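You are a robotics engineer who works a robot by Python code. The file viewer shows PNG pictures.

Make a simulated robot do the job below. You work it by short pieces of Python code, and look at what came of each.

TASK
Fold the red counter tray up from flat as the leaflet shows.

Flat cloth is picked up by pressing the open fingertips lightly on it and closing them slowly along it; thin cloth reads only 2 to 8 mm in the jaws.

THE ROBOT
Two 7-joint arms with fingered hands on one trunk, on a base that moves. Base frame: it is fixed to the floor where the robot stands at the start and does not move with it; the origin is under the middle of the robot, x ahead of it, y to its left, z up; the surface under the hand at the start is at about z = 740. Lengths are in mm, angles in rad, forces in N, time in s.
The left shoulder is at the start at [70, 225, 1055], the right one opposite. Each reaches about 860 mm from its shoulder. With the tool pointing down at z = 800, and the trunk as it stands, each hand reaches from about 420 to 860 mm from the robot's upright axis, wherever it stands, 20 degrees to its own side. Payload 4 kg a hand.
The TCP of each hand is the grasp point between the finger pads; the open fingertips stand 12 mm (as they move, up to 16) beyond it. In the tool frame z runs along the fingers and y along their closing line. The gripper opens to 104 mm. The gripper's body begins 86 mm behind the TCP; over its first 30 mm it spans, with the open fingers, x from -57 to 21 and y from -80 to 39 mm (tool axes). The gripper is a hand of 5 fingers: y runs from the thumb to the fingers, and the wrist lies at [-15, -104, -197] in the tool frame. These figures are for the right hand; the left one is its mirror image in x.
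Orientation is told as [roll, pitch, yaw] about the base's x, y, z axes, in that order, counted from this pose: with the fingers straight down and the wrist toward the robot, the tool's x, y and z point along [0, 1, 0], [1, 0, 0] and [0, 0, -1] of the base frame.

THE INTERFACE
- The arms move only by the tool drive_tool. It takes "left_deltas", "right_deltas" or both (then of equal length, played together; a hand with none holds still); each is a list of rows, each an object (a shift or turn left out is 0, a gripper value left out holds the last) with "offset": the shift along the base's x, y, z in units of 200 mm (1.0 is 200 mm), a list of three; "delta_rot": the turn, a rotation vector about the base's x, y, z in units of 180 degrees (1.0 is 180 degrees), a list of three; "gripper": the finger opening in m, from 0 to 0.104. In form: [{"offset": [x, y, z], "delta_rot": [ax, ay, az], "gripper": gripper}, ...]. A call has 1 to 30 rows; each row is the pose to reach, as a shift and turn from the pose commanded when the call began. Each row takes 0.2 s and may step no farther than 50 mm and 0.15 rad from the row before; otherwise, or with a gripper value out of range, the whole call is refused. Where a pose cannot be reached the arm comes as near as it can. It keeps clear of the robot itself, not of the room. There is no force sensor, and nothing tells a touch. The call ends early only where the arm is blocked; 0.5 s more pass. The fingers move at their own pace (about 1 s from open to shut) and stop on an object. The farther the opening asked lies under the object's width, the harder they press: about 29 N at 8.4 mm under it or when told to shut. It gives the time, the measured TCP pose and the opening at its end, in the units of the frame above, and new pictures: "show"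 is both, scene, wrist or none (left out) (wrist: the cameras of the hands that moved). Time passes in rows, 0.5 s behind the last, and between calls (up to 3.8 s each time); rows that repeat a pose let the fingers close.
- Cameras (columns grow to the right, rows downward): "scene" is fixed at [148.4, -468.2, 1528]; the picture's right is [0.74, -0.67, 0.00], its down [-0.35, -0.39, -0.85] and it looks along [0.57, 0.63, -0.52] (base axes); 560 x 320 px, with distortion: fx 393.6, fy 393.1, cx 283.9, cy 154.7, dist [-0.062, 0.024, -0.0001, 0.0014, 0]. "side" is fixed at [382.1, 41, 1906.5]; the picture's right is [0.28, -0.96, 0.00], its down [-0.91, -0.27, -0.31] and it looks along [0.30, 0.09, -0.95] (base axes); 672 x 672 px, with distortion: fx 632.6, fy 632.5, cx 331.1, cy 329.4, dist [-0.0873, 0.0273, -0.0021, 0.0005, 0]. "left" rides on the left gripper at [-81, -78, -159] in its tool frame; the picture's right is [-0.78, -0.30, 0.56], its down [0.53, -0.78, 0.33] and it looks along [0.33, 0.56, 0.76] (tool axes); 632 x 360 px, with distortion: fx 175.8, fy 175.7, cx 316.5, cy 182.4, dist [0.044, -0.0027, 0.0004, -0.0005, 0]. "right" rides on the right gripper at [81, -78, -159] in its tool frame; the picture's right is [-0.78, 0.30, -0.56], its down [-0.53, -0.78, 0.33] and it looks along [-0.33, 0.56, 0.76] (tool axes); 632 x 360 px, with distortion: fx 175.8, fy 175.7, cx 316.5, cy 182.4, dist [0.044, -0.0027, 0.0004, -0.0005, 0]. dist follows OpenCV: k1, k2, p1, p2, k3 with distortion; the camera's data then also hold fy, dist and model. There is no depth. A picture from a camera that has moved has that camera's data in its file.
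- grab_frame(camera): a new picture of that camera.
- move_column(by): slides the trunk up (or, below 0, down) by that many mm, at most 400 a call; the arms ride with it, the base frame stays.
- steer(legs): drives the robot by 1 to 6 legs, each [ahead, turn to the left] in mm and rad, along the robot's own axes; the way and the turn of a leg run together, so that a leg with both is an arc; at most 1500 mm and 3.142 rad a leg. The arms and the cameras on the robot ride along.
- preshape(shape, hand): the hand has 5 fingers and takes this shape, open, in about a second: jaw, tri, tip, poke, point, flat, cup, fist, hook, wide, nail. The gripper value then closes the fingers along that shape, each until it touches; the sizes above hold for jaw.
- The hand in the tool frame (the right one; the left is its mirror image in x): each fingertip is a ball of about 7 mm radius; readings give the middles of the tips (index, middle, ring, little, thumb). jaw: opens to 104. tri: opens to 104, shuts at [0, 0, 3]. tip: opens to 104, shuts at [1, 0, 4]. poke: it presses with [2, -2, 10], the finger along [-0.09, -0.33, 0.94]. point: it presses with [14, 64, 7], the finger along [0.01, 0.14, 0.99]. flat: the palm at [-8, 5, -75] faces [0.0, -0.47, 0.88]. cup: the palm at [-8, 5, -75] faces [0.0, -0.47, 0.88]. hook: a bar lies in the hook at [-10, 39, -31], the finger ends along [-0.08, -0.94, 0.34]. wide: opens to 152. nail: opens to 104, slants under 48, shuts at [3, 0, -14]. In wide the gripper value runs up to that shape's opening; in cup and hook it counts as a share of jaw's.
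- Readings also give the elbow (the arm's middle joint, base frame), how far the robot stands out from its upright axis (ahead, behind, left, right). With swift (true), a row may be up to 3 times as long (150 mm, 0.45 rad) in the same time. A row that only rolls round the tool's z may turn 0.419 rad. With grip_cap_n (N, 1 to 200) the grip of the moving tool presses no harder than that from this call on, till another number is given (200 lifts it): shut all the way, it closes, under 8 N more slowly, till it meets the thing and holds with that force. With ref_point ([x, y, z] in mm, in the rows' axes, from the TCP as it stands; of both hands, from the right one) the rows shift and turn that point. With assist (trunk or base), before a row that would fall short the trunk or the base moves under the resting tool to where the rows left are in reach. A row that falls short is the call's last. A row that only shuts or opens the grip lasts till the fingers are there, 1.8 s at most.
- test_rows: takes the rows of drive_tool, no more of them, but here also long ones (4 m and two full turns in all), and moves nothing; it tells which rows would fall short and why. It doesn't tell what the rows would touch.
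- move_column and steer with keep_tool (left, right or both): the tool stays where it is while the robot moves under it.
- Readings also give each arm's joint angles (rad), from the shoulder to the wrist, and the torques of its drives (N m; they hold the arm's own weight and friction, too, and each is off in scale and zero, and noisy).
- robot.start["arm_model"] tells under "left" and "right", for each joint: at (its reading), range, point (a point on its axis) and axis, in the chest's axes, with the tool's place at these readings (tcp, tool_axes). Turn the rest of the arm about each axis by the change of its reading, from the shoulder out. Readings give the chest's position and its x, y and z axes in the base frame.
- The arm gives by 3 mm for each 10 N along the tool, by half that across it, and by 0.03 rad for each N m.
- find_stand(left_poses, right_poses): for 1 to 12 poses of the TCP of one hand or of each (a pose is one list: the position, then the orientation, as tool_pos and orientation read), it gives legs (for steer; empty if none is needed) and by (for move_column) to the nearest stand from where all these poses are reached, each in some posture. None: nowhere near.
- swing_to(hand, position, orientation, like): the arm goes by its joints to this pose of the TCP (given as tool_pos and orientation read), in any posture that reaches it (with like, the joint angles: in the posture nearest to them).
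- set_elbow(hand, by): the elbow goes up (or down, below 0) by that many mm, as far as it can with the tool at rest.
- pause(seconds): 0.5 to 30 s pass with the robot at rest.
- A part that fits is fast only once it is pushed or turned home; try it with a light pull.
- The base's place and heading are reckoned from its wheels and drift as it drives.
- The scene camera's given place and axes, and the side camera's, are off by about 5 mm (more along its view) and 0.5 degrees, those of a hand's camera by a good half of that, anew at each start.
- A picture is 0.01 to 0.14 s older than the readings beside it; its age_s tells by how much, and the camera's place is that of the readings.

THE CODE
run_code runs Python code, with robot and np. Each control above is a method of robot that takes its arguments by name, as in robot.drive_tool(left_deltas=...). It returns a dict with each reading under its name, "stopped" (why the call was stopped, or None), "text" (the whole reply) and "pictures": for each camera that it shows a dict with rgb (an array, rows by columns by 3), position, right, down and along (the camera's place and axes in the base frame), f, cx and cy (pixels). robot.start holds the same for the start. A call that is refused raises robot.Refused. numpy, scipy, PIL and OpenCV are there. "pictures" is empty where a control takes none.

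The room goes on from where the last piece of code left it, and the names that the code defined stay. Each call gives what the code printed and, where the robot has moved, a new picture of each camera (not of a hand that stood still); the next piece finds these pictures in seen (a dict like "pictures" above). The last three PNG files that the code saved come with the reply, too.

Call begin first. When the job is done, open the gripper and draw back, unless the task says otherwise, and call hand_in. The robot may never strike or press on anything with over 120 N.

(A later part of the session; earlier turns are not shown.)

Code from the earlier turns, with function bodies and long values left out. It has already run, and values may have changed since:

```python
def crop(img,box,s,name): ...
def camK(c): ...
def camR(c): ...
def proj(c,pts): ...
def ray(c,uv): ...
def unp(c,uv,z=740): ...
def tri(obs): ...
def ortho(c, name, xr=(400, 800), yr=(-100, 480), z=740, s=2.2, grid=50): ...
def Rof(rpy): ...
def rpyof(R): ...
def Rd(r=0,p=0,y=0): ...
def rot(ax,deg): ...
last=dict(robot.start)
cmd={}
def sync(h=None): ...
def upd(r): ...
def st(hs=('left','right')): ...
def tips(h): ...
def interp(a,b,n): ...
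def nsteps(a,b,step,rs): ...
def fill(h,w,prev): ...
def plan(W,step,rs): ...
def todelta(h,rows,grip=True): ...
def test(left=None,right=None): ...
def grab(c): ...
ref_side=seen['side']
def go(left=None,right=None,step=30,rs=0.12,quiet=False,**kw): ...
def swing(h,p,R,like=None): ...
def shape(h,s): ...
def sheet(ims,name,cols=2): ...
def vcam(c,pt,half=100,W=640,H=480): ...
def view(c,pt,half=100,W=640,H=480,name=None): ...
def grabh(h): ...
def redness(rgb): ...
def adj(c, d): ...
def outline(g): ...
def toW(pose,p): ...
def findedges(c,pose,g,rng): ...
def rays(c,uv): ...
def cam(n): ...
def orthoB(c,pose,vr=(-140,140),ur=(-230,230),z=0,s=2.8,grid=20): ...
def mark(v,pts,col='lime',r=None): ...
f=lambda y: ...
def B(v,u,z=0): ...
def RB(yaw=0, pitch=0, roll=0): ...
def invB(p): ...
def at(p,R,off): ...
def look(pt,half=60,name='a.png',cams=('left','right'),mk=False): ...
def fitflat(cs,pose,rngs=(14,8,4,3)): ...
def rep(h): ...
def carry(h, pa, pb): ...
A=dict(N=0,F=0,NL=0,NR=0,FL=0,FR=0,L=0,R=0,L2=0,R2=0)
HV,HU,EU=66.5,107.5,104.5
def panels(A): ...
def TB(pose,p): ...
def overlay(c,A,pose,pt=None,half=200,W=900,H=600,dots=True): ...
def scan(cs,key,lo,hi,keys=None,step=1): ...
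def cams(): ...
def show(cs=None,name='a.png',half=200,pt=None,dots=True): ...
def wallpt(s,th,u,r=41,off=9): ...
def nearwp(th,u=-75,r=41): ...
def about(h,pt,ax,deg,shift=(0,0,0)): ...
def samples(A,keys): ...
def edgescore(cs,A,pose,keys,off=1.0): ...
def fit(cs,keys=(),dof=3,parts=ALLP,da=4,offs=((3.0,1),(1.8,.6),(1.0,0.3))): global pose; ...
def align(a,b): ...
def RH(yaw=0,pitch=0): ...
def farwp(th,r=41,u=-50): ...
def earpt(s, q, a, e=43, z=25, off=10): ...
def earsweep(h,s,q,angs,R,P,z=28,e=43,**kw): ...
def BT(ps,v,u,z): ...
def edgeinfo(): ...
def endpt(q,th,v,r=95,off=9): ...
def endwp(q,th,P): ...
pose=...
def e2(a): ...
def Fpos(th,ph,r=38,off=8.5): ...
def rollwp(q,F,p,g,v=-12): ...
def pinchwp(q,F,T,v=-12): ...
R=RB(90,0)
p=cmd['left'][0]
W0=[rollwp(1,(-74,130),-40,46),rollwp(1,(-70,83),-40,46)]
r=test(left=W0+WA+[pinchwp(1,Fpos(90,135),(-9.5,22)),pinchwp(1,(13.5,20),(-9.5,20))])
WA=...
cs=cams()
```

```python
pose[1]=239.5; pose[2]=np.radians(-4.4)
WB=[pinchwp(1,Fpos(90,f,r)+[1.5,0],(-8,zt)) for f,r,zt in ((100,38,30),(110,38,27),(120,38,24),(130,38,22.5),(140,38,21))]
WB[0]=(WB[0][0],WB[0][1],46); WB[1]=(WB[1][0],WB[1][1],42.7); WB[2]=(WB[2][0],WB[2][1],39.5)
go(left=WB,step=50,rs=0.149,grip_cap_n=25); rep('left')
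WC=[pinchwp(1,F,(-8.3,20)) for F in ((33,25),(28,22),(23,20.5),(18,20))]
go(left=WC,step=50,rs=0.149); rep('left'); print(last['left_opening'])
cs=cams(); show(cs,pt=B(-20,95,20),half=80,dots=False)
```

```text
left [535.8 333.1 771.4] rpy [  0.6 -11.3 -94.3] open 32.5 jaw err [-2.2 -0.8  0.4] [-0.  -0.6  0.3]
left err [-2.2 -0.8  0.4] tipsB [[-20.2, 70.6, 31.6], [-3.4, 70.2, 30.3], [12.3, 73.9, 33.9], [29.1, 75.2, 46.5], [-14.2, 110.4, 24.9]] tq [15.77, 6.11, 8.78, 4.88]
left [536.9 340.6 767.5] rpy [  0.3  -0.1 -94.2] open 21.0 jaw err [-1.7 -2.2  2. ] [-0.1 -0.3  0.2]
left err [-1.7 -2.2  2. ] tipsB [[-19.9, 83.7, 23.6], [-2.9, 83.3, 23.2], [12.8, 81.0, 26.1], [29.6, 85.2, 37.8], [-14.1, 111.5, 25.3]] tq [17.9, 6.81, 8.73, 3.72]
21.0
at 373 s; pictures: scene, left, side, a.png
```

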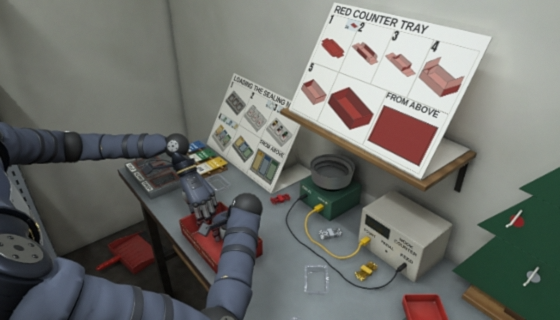

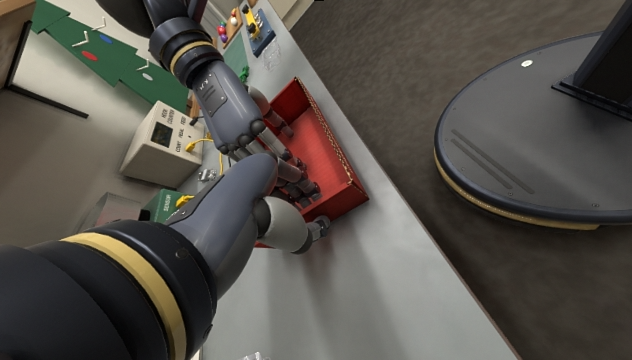

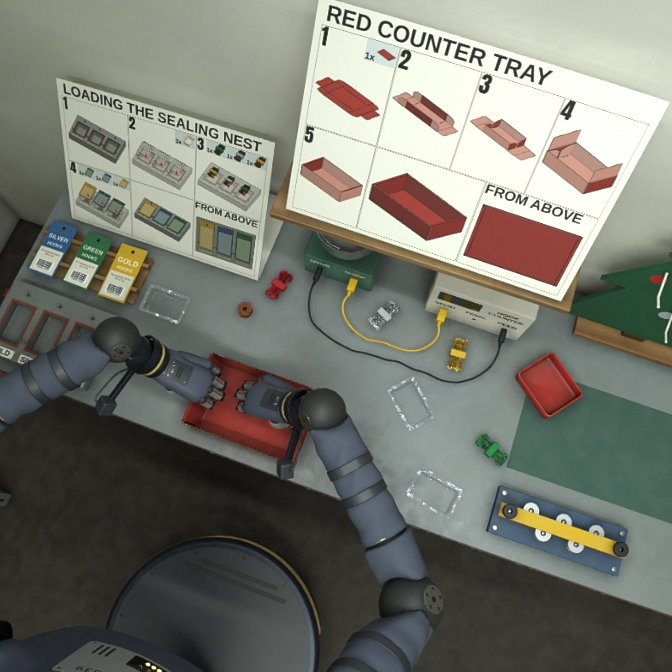

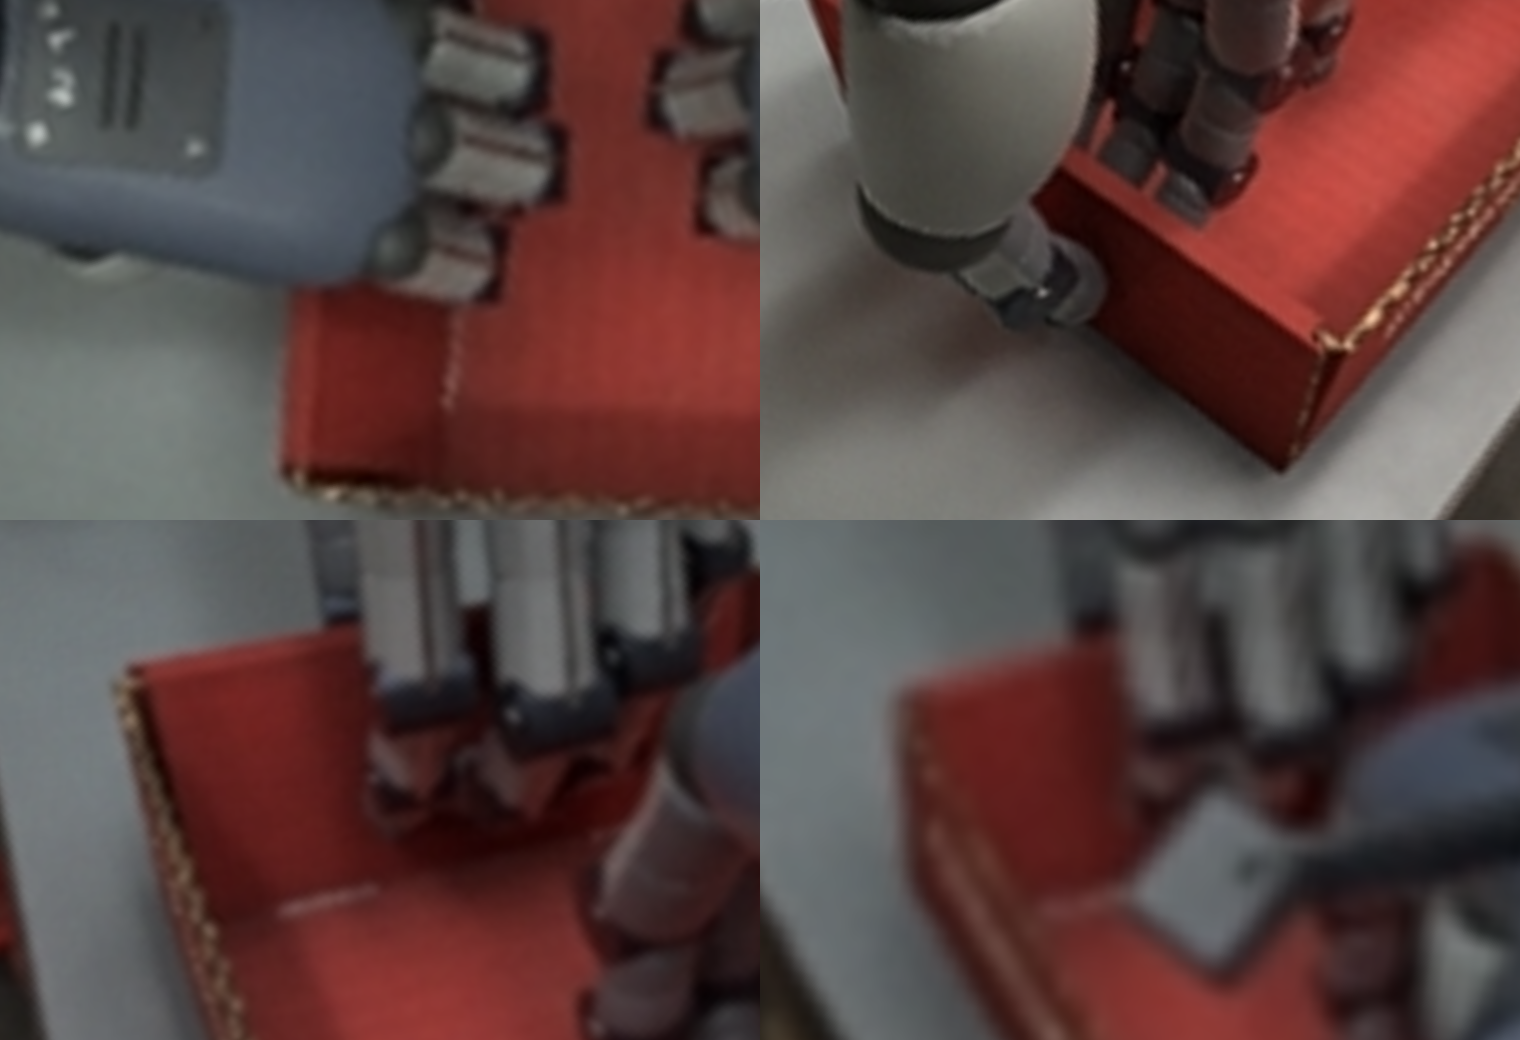

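```python
R=RB(-90,0)
go(left=[(B(-12,HU-3.5,24),R,6)],step=50); rep('left')
go(left=[(B(-12,HU-2.5,24),R,0)],step=50); upd(robot.pause(seconds=1)); rep('left'); print(last['left_opening'])
cs=cams(); show(cs,pt=B(-20,95,20),half=80,dots=False)
```

```text
left [536.8 341.3 767.6] rpy [  0.3  -0.2 -94.2] open 17.9 jaw err [-1.9 -2.8  2.1] [-0.3 -0.3  0.2]
left err [-1.9 -2.8  2.1] tipsB [[-19.4, 85.3, 22.7], [-3.5, 85.1, 22.8], [13.3, 85.1, 27.1], [29.8, 87.7, 38.4], [-14.9, 111.3, 25.2]] tq [16.58, 8.41, 8.99, 3.56]
left [537.5 344.5 766. ] rpy [  0.2   0.  -94.2] open 13.9 jaw err [-1.3 -0.6  0.5] [-0.  -0.2  0.2]
left err [-1.1 -2.2  2.2] tipsB [[-18.8, 92.4, 22.5], [-1.4, 93.0, 23.2], [13.9, 91.6, 27.0], [30.4, 92.8, 38.4], [-14.4, 108.2, 24.8]] tq [17.64, 5.93, 8.85, 4.2]
9.0
at 376 s; pictures: scene, left, side, a.png
```

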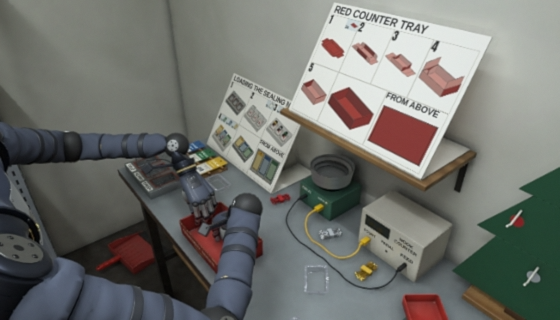

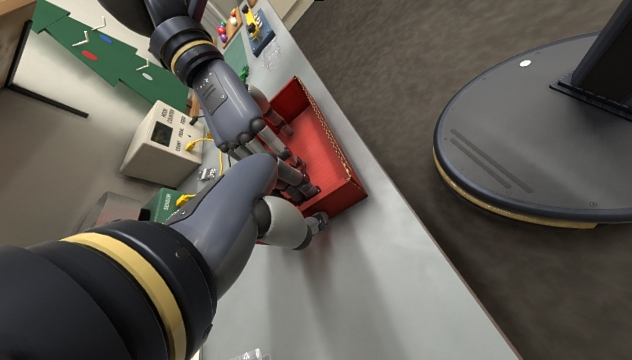

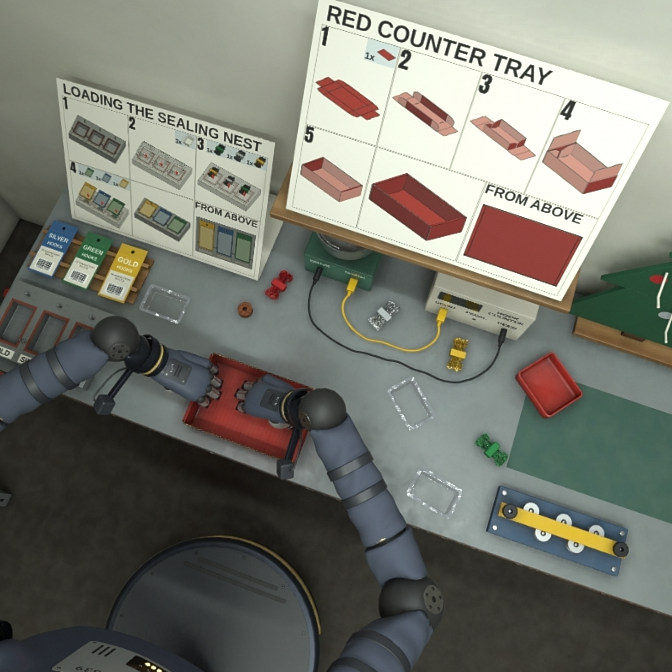

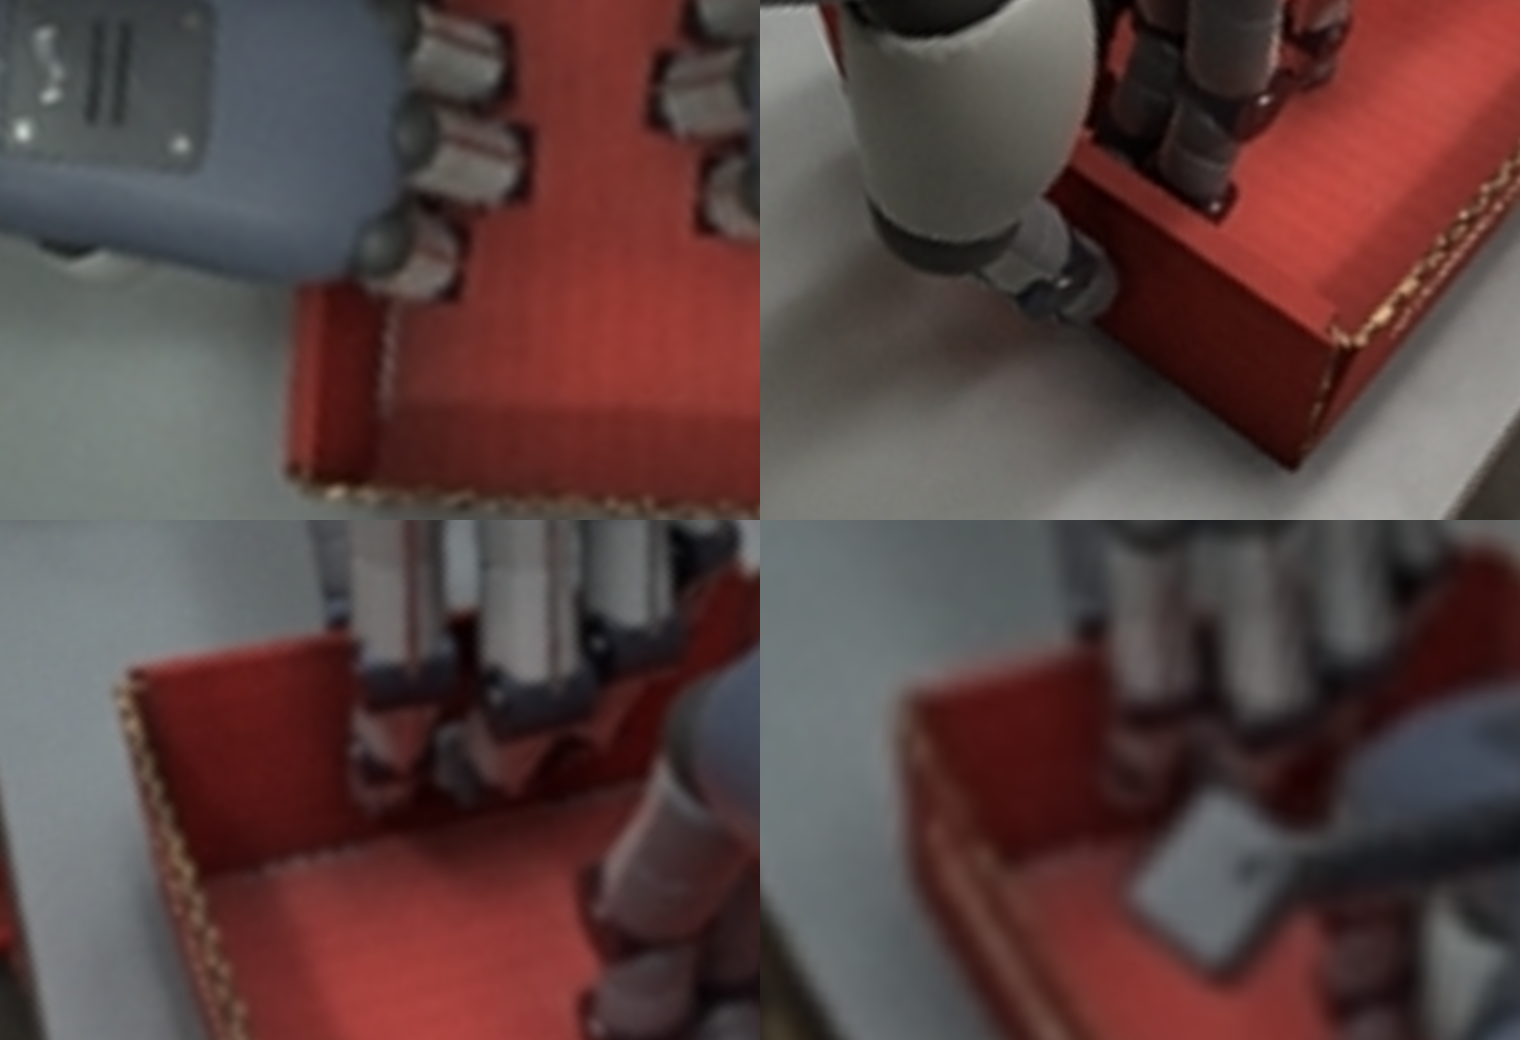

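```python
go(left=[(B(-12,HU-4,24),R,14),(B(-12,HU-5,24),R,22),(B(-12,HU-5,24),R,32),(B(-12,HU-5,24),R,42)],step=50); upd(robot.pause(seconds=1)); rep('left')
cs=cams(); show(cs,pt=B(-20,95,20),half=80,dots=False)
```

```text
left [537.8 341.2 766.1] rpy [  0.1   0.  -94.1] open 42.2 jaw err [-0.8 -1.4  0.6] [-0.  -0.1  0.3]
left err [-0.8 -1.4  0.5] tipsB [[-18.5, 72.5, 20.2], [-1.8, 72.8, 20.4], [13.6, 72.1, 24.5], [30.4, 70.7, 36.4], [-13.2, 129.7, 22.5]] tq [18.31, 4.36, 9.84, 5.3]
at 379 s; pictures: scene, left, side, a.png
```

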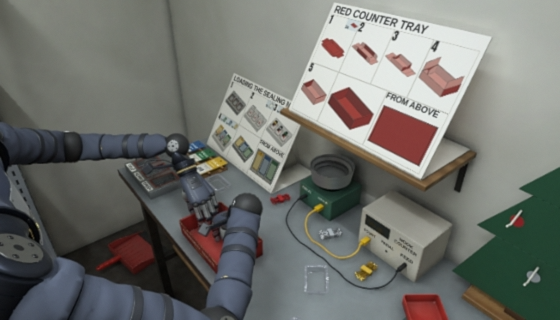

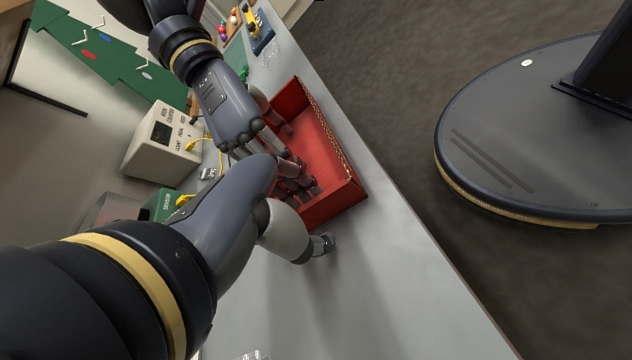

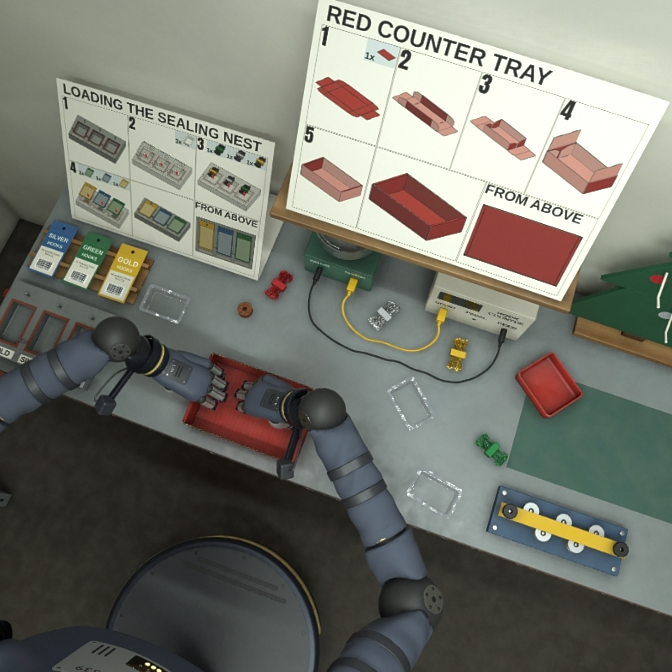

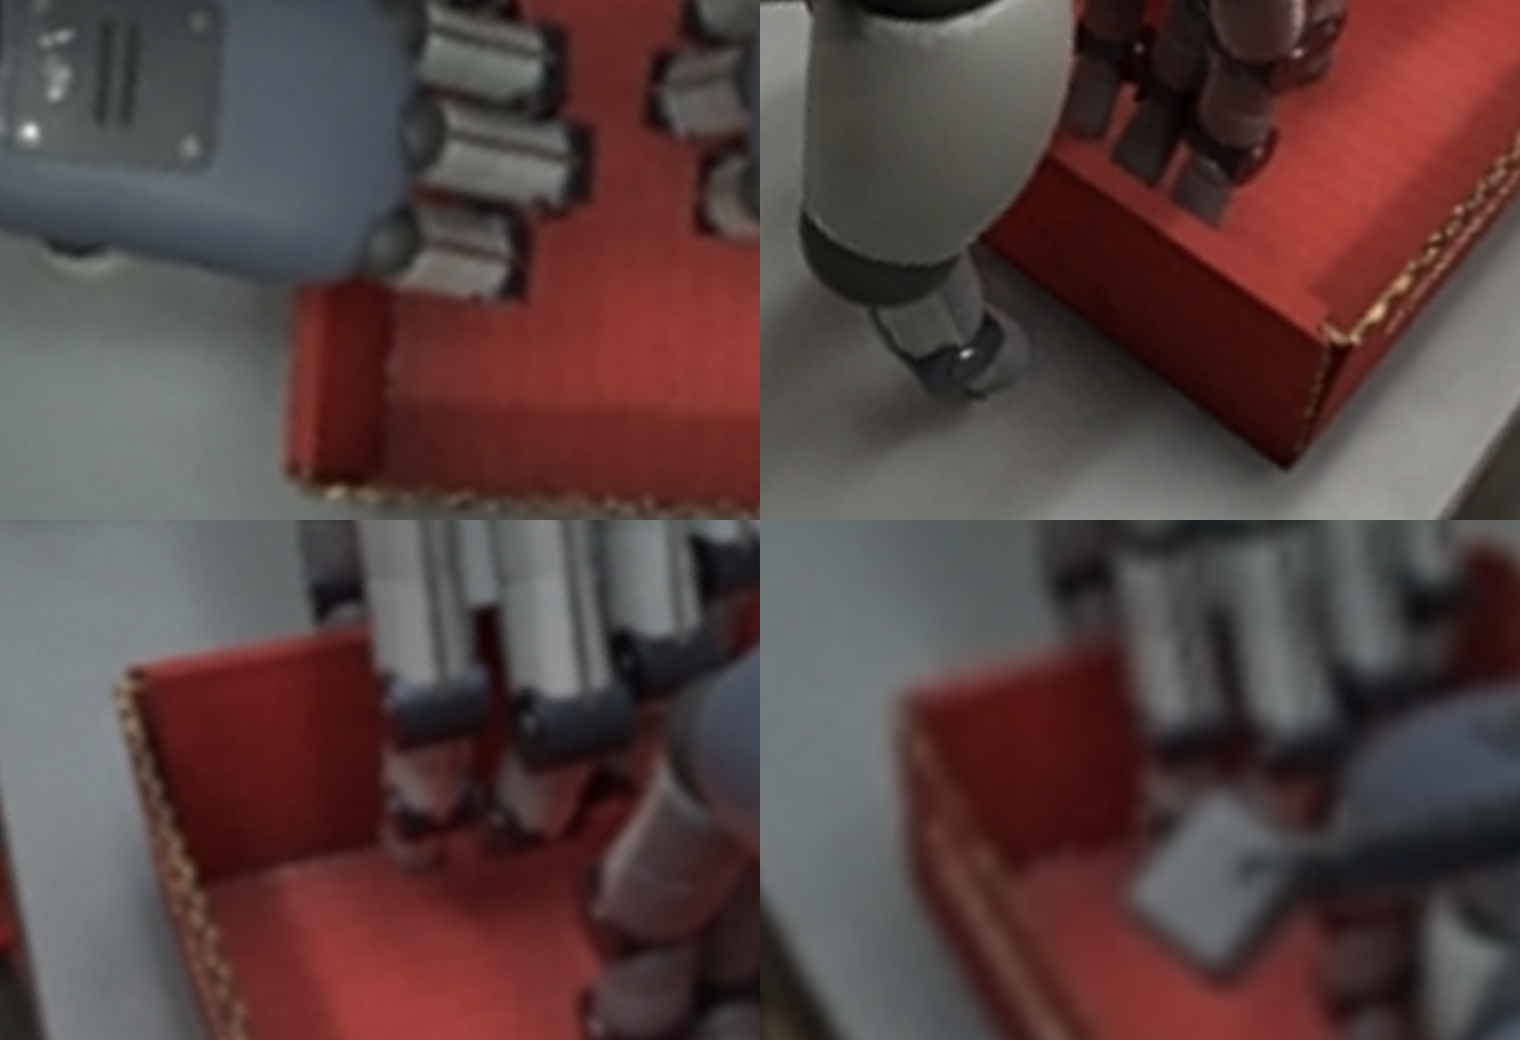

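```python
A.update(L=90,L2=180,R=90,R2=180,NL=90,NR=90,FL=90,FR=90)
p=cmd['left'][0]; go(left=[(p+[0,0,70],),(B(40,170,110),RB(-75,0))],quiet=True)
p=cmd['right'][0]; go(right=[(p+[0,0,12],),(p+[0,0,100],),(B(40,-170,110),RB(75,0))],quiet=True)
upd(robot.pause(seconds=20))
cs=cams(); fit(cs,['N','F','L','R'],3,parts=['base','N','F','L','R','L2','R2'],da=2,offs=((1.8,.6),(1.0,.3)))
show(cs,half=150); show(cs,'b.png',half=150,dots=False)
sheet([view(cs[1],B(0,-101,15),80,760,460)['rgb'],view(cs[2],B(0,101,15),80,760,460)['rgb']],'c.png')
```

```text
pose [540.7 235.2 741.5] [-4.1  0.   0. ] {'N': 88.3, 'F': 85.9, 'L': 90.8, 'R': 90.0} score 1353.4
at 403 s; pictures: scene, right, left, side, a.png, b.png, c.png
```

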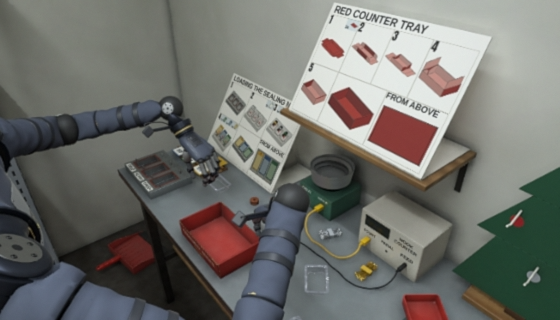

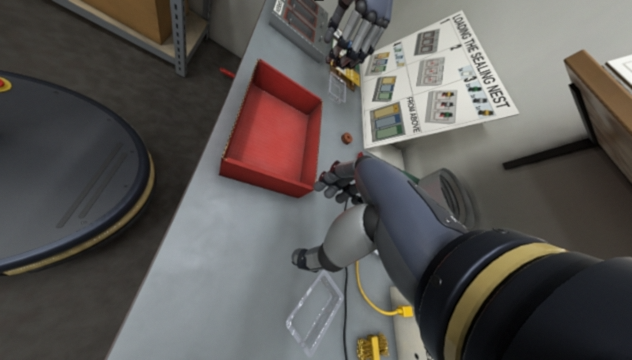

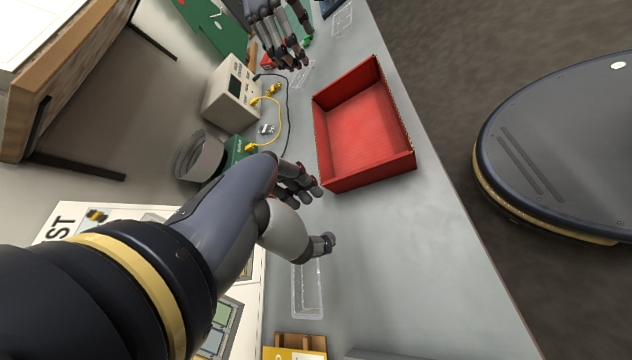

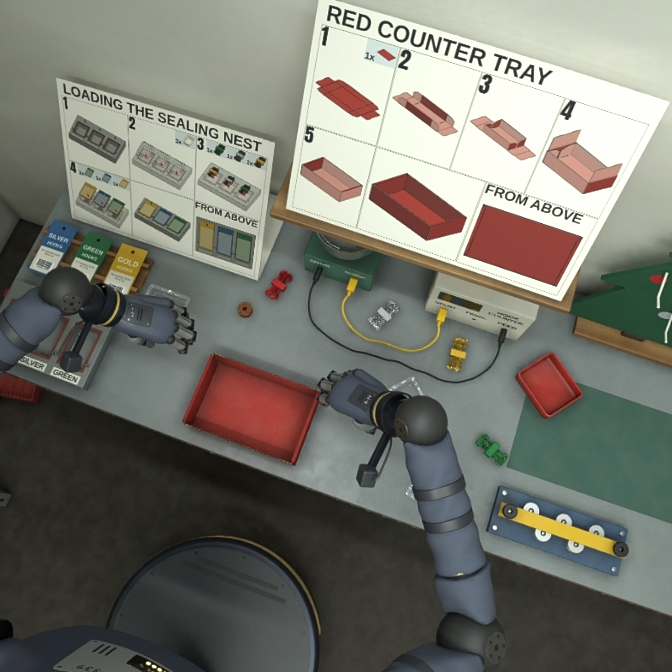

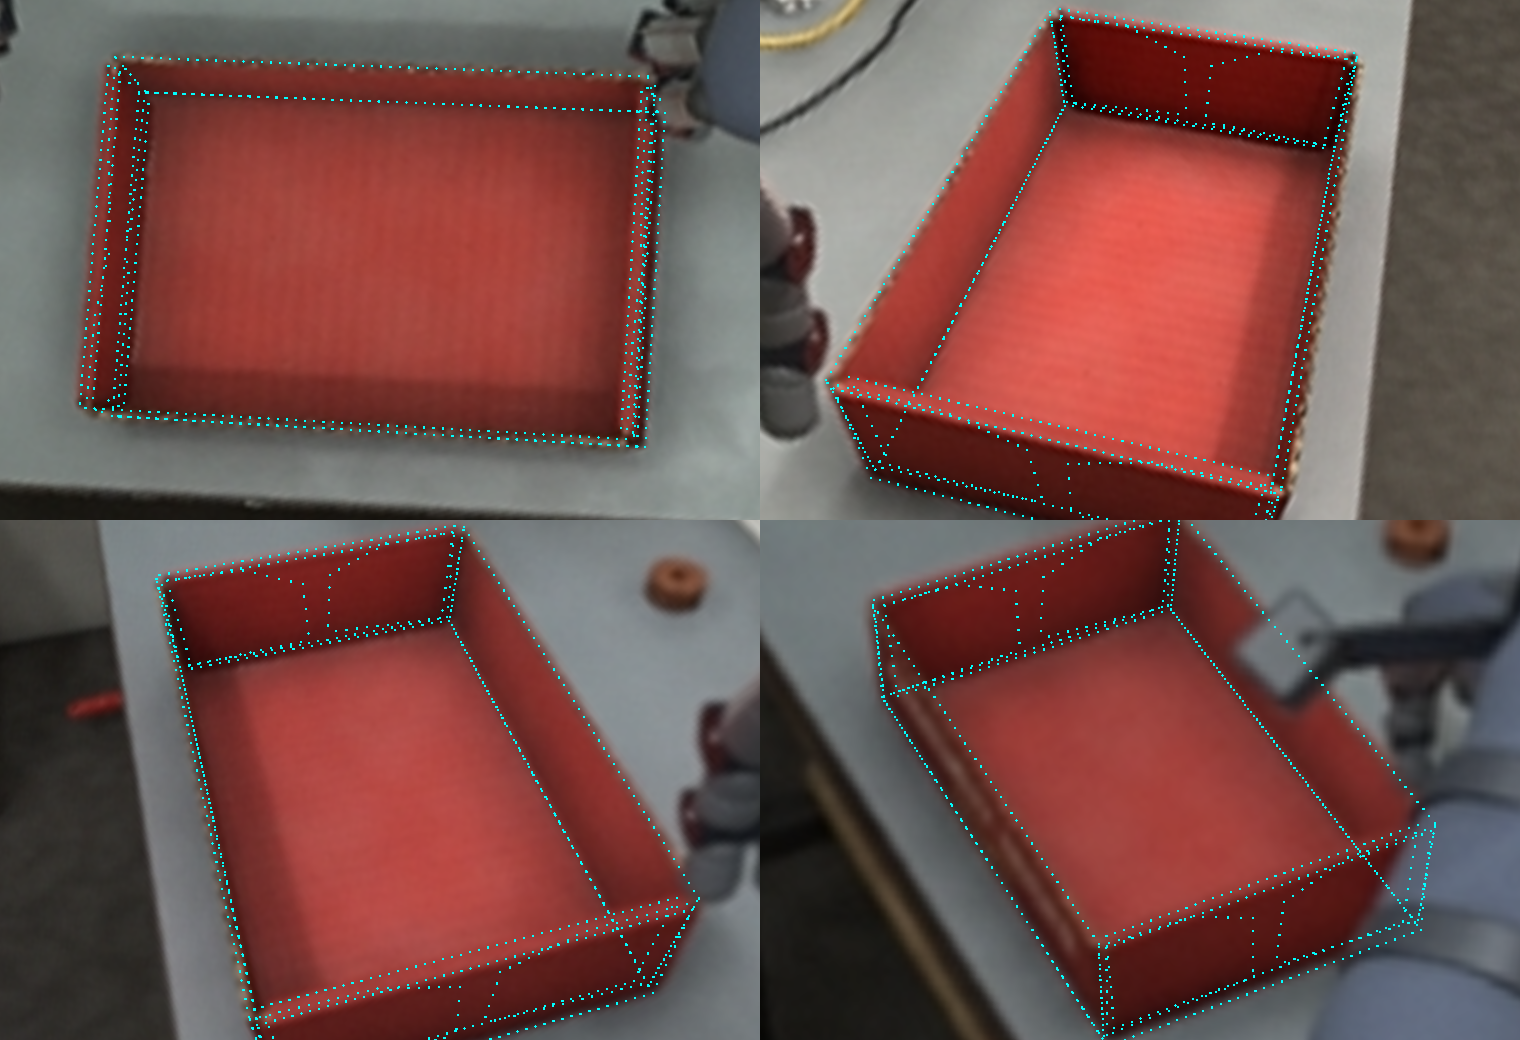

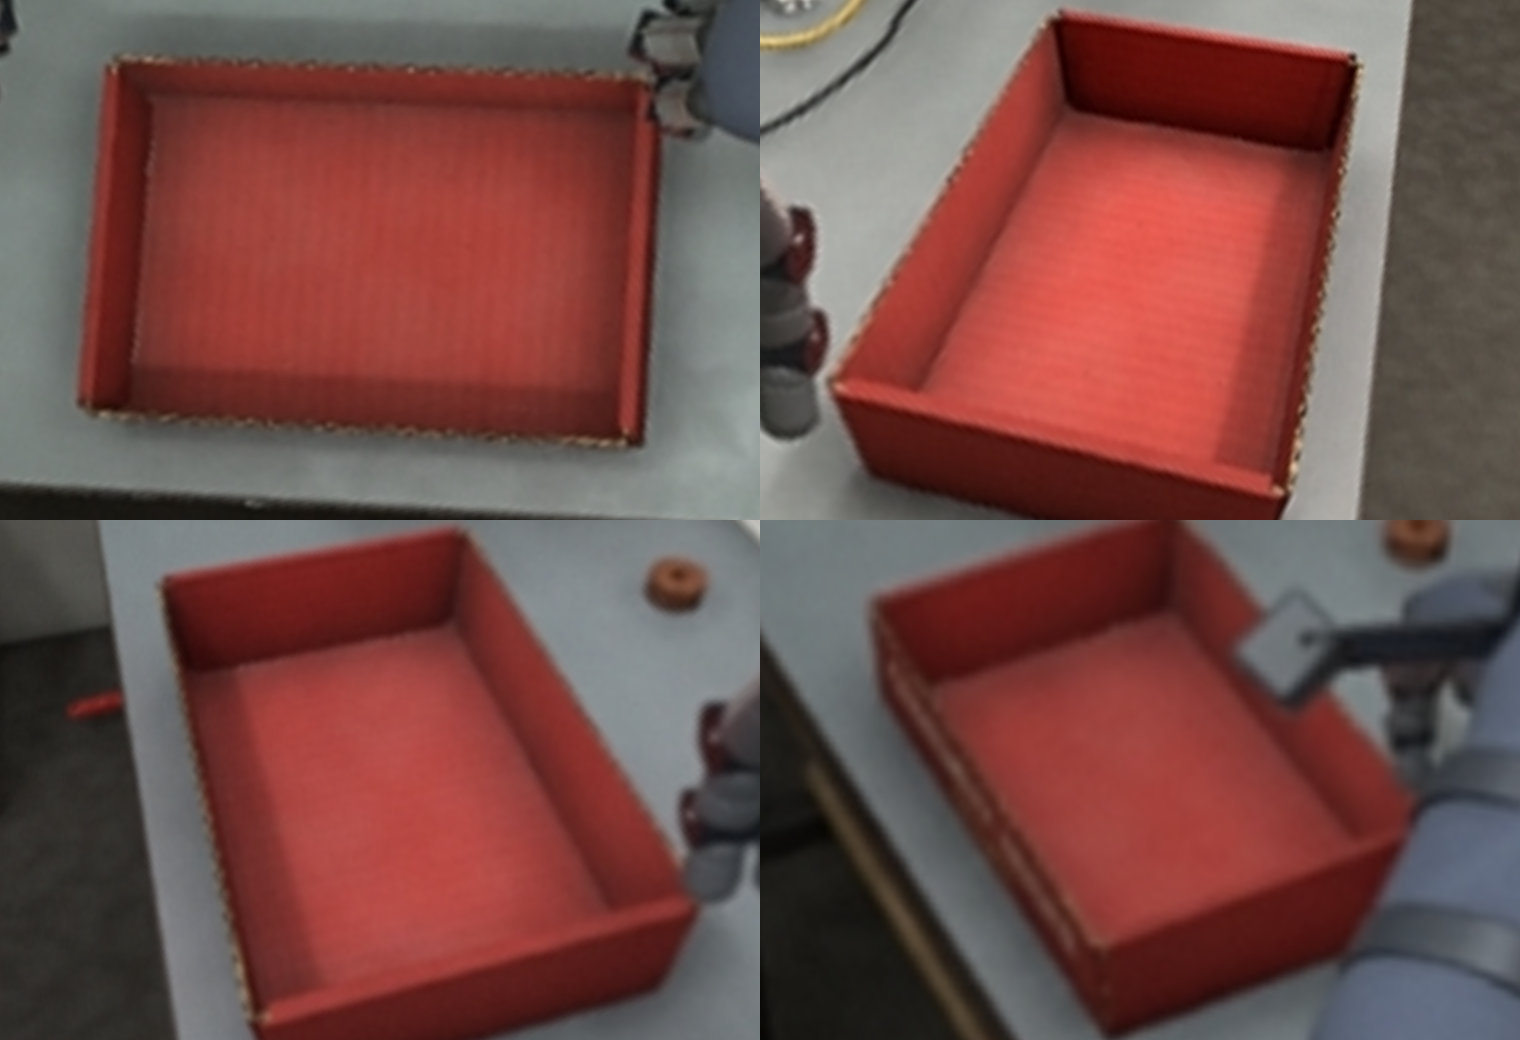

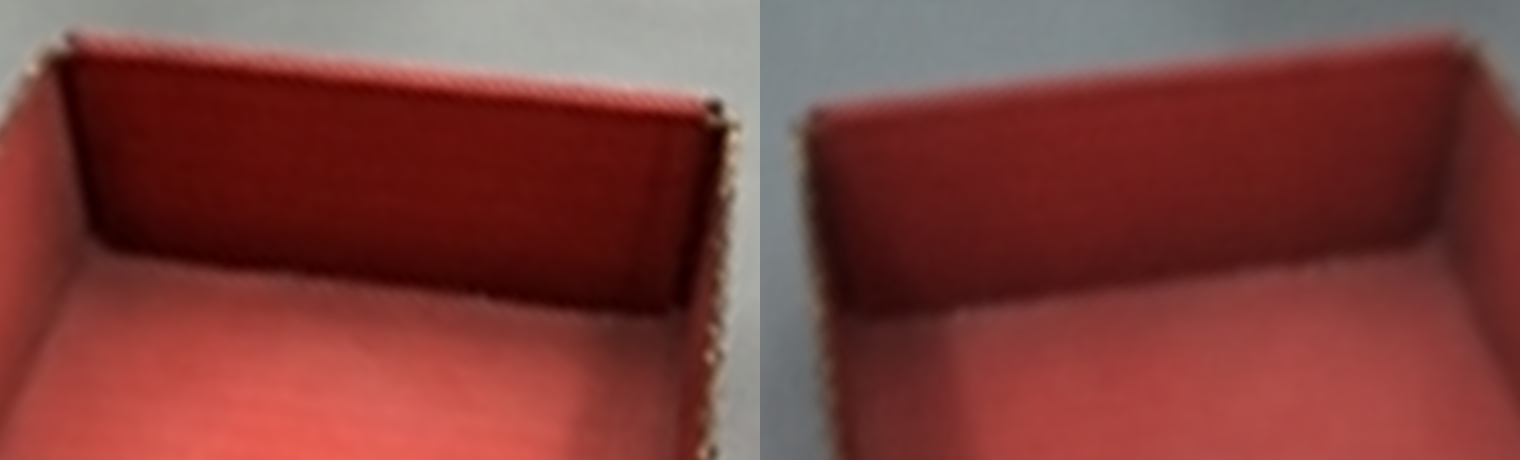

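```python
go(left=[(B(20,200,220),RB(-50),104),(B(-120,300,260),RB(-10),104)],right=[(B(20,-200,220),RB(50),104),(B(-120,-320,260),RB(10),104)])
upd(robot.pause(seconds=5))
c=grab('side')
d=np.abs(c['rgb'].astype(int)-ref_side['rgb'].astype(int)).max(2)
sheet([c['rgb'],np.repeat(np.clip(d*4,0,255).astype(np.uint8)[...,None],3,2)],'a.png')
```

```text
left [ 442.4  544.  1003. ] rpy [  0.2   0.2 -13.9] open 96.8 jaw err [-0.1  1.   1.5] [0.2 0.2 0.2]
right [ 395.8  -78.5 1003. ] rpy [0.2 0.1 5.6] open 99.6 jaw err [-2.3 -3.1  1.5] [ 0.2  0.1 -0.3]
at 411 s; pictures: scene, right, left, side, a.png
```

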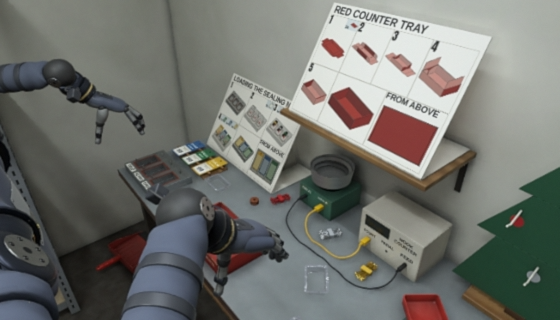

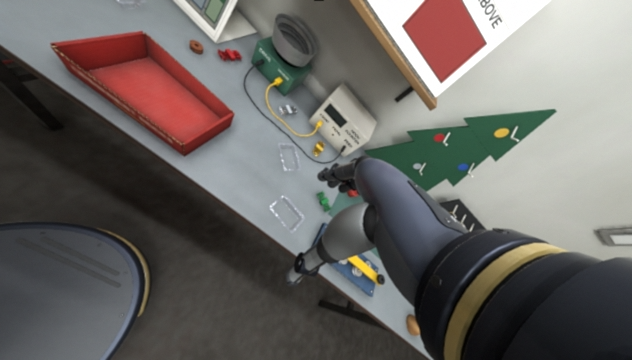

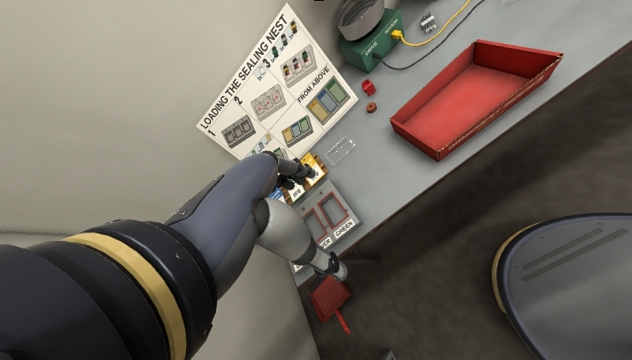

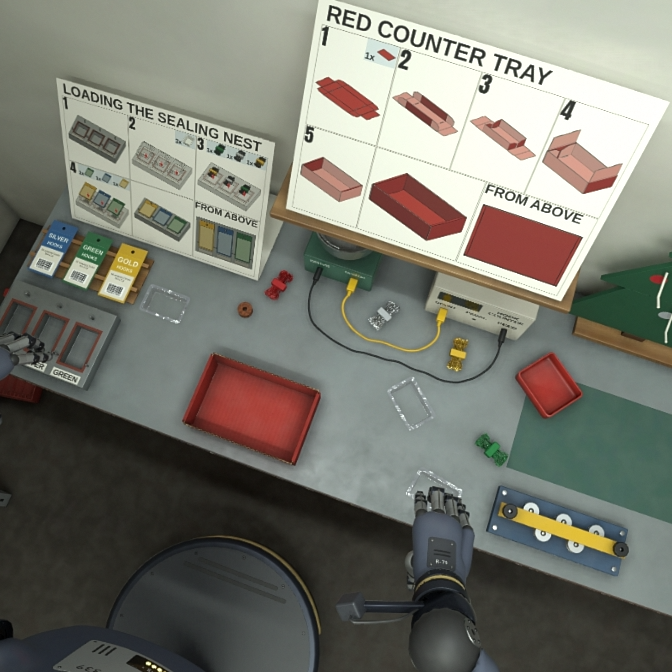

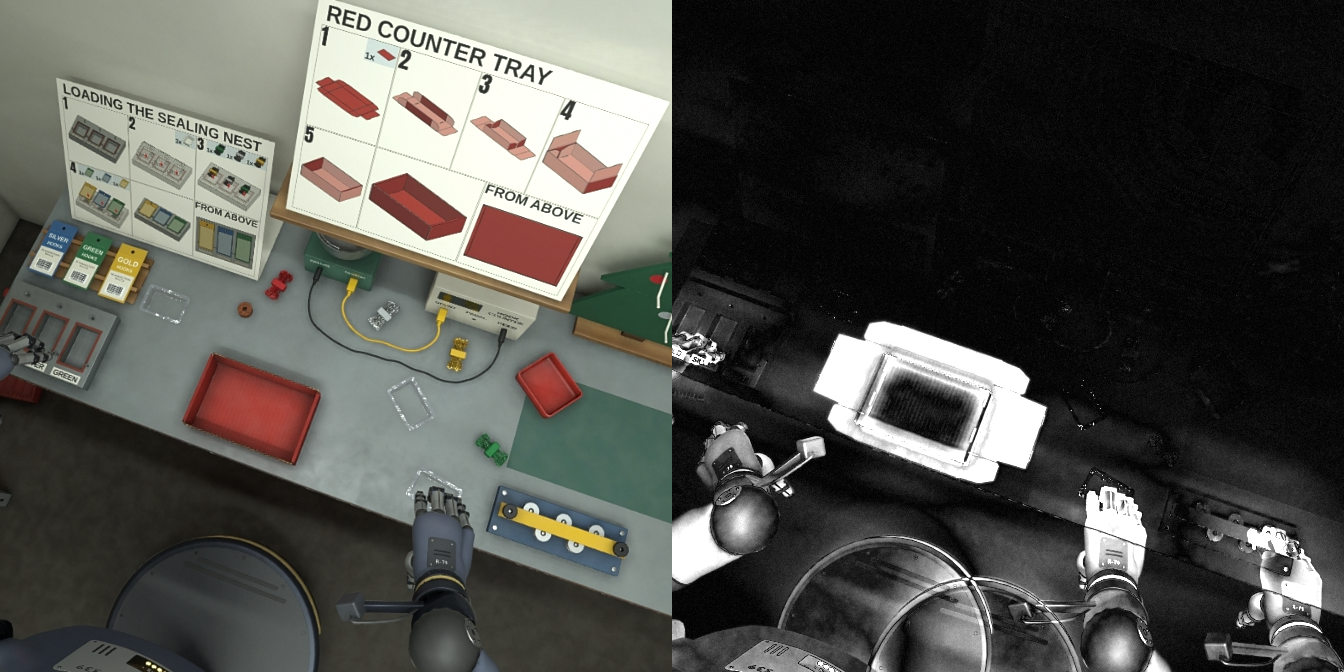

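Request:
hand_in()

```text
Handed in.
```

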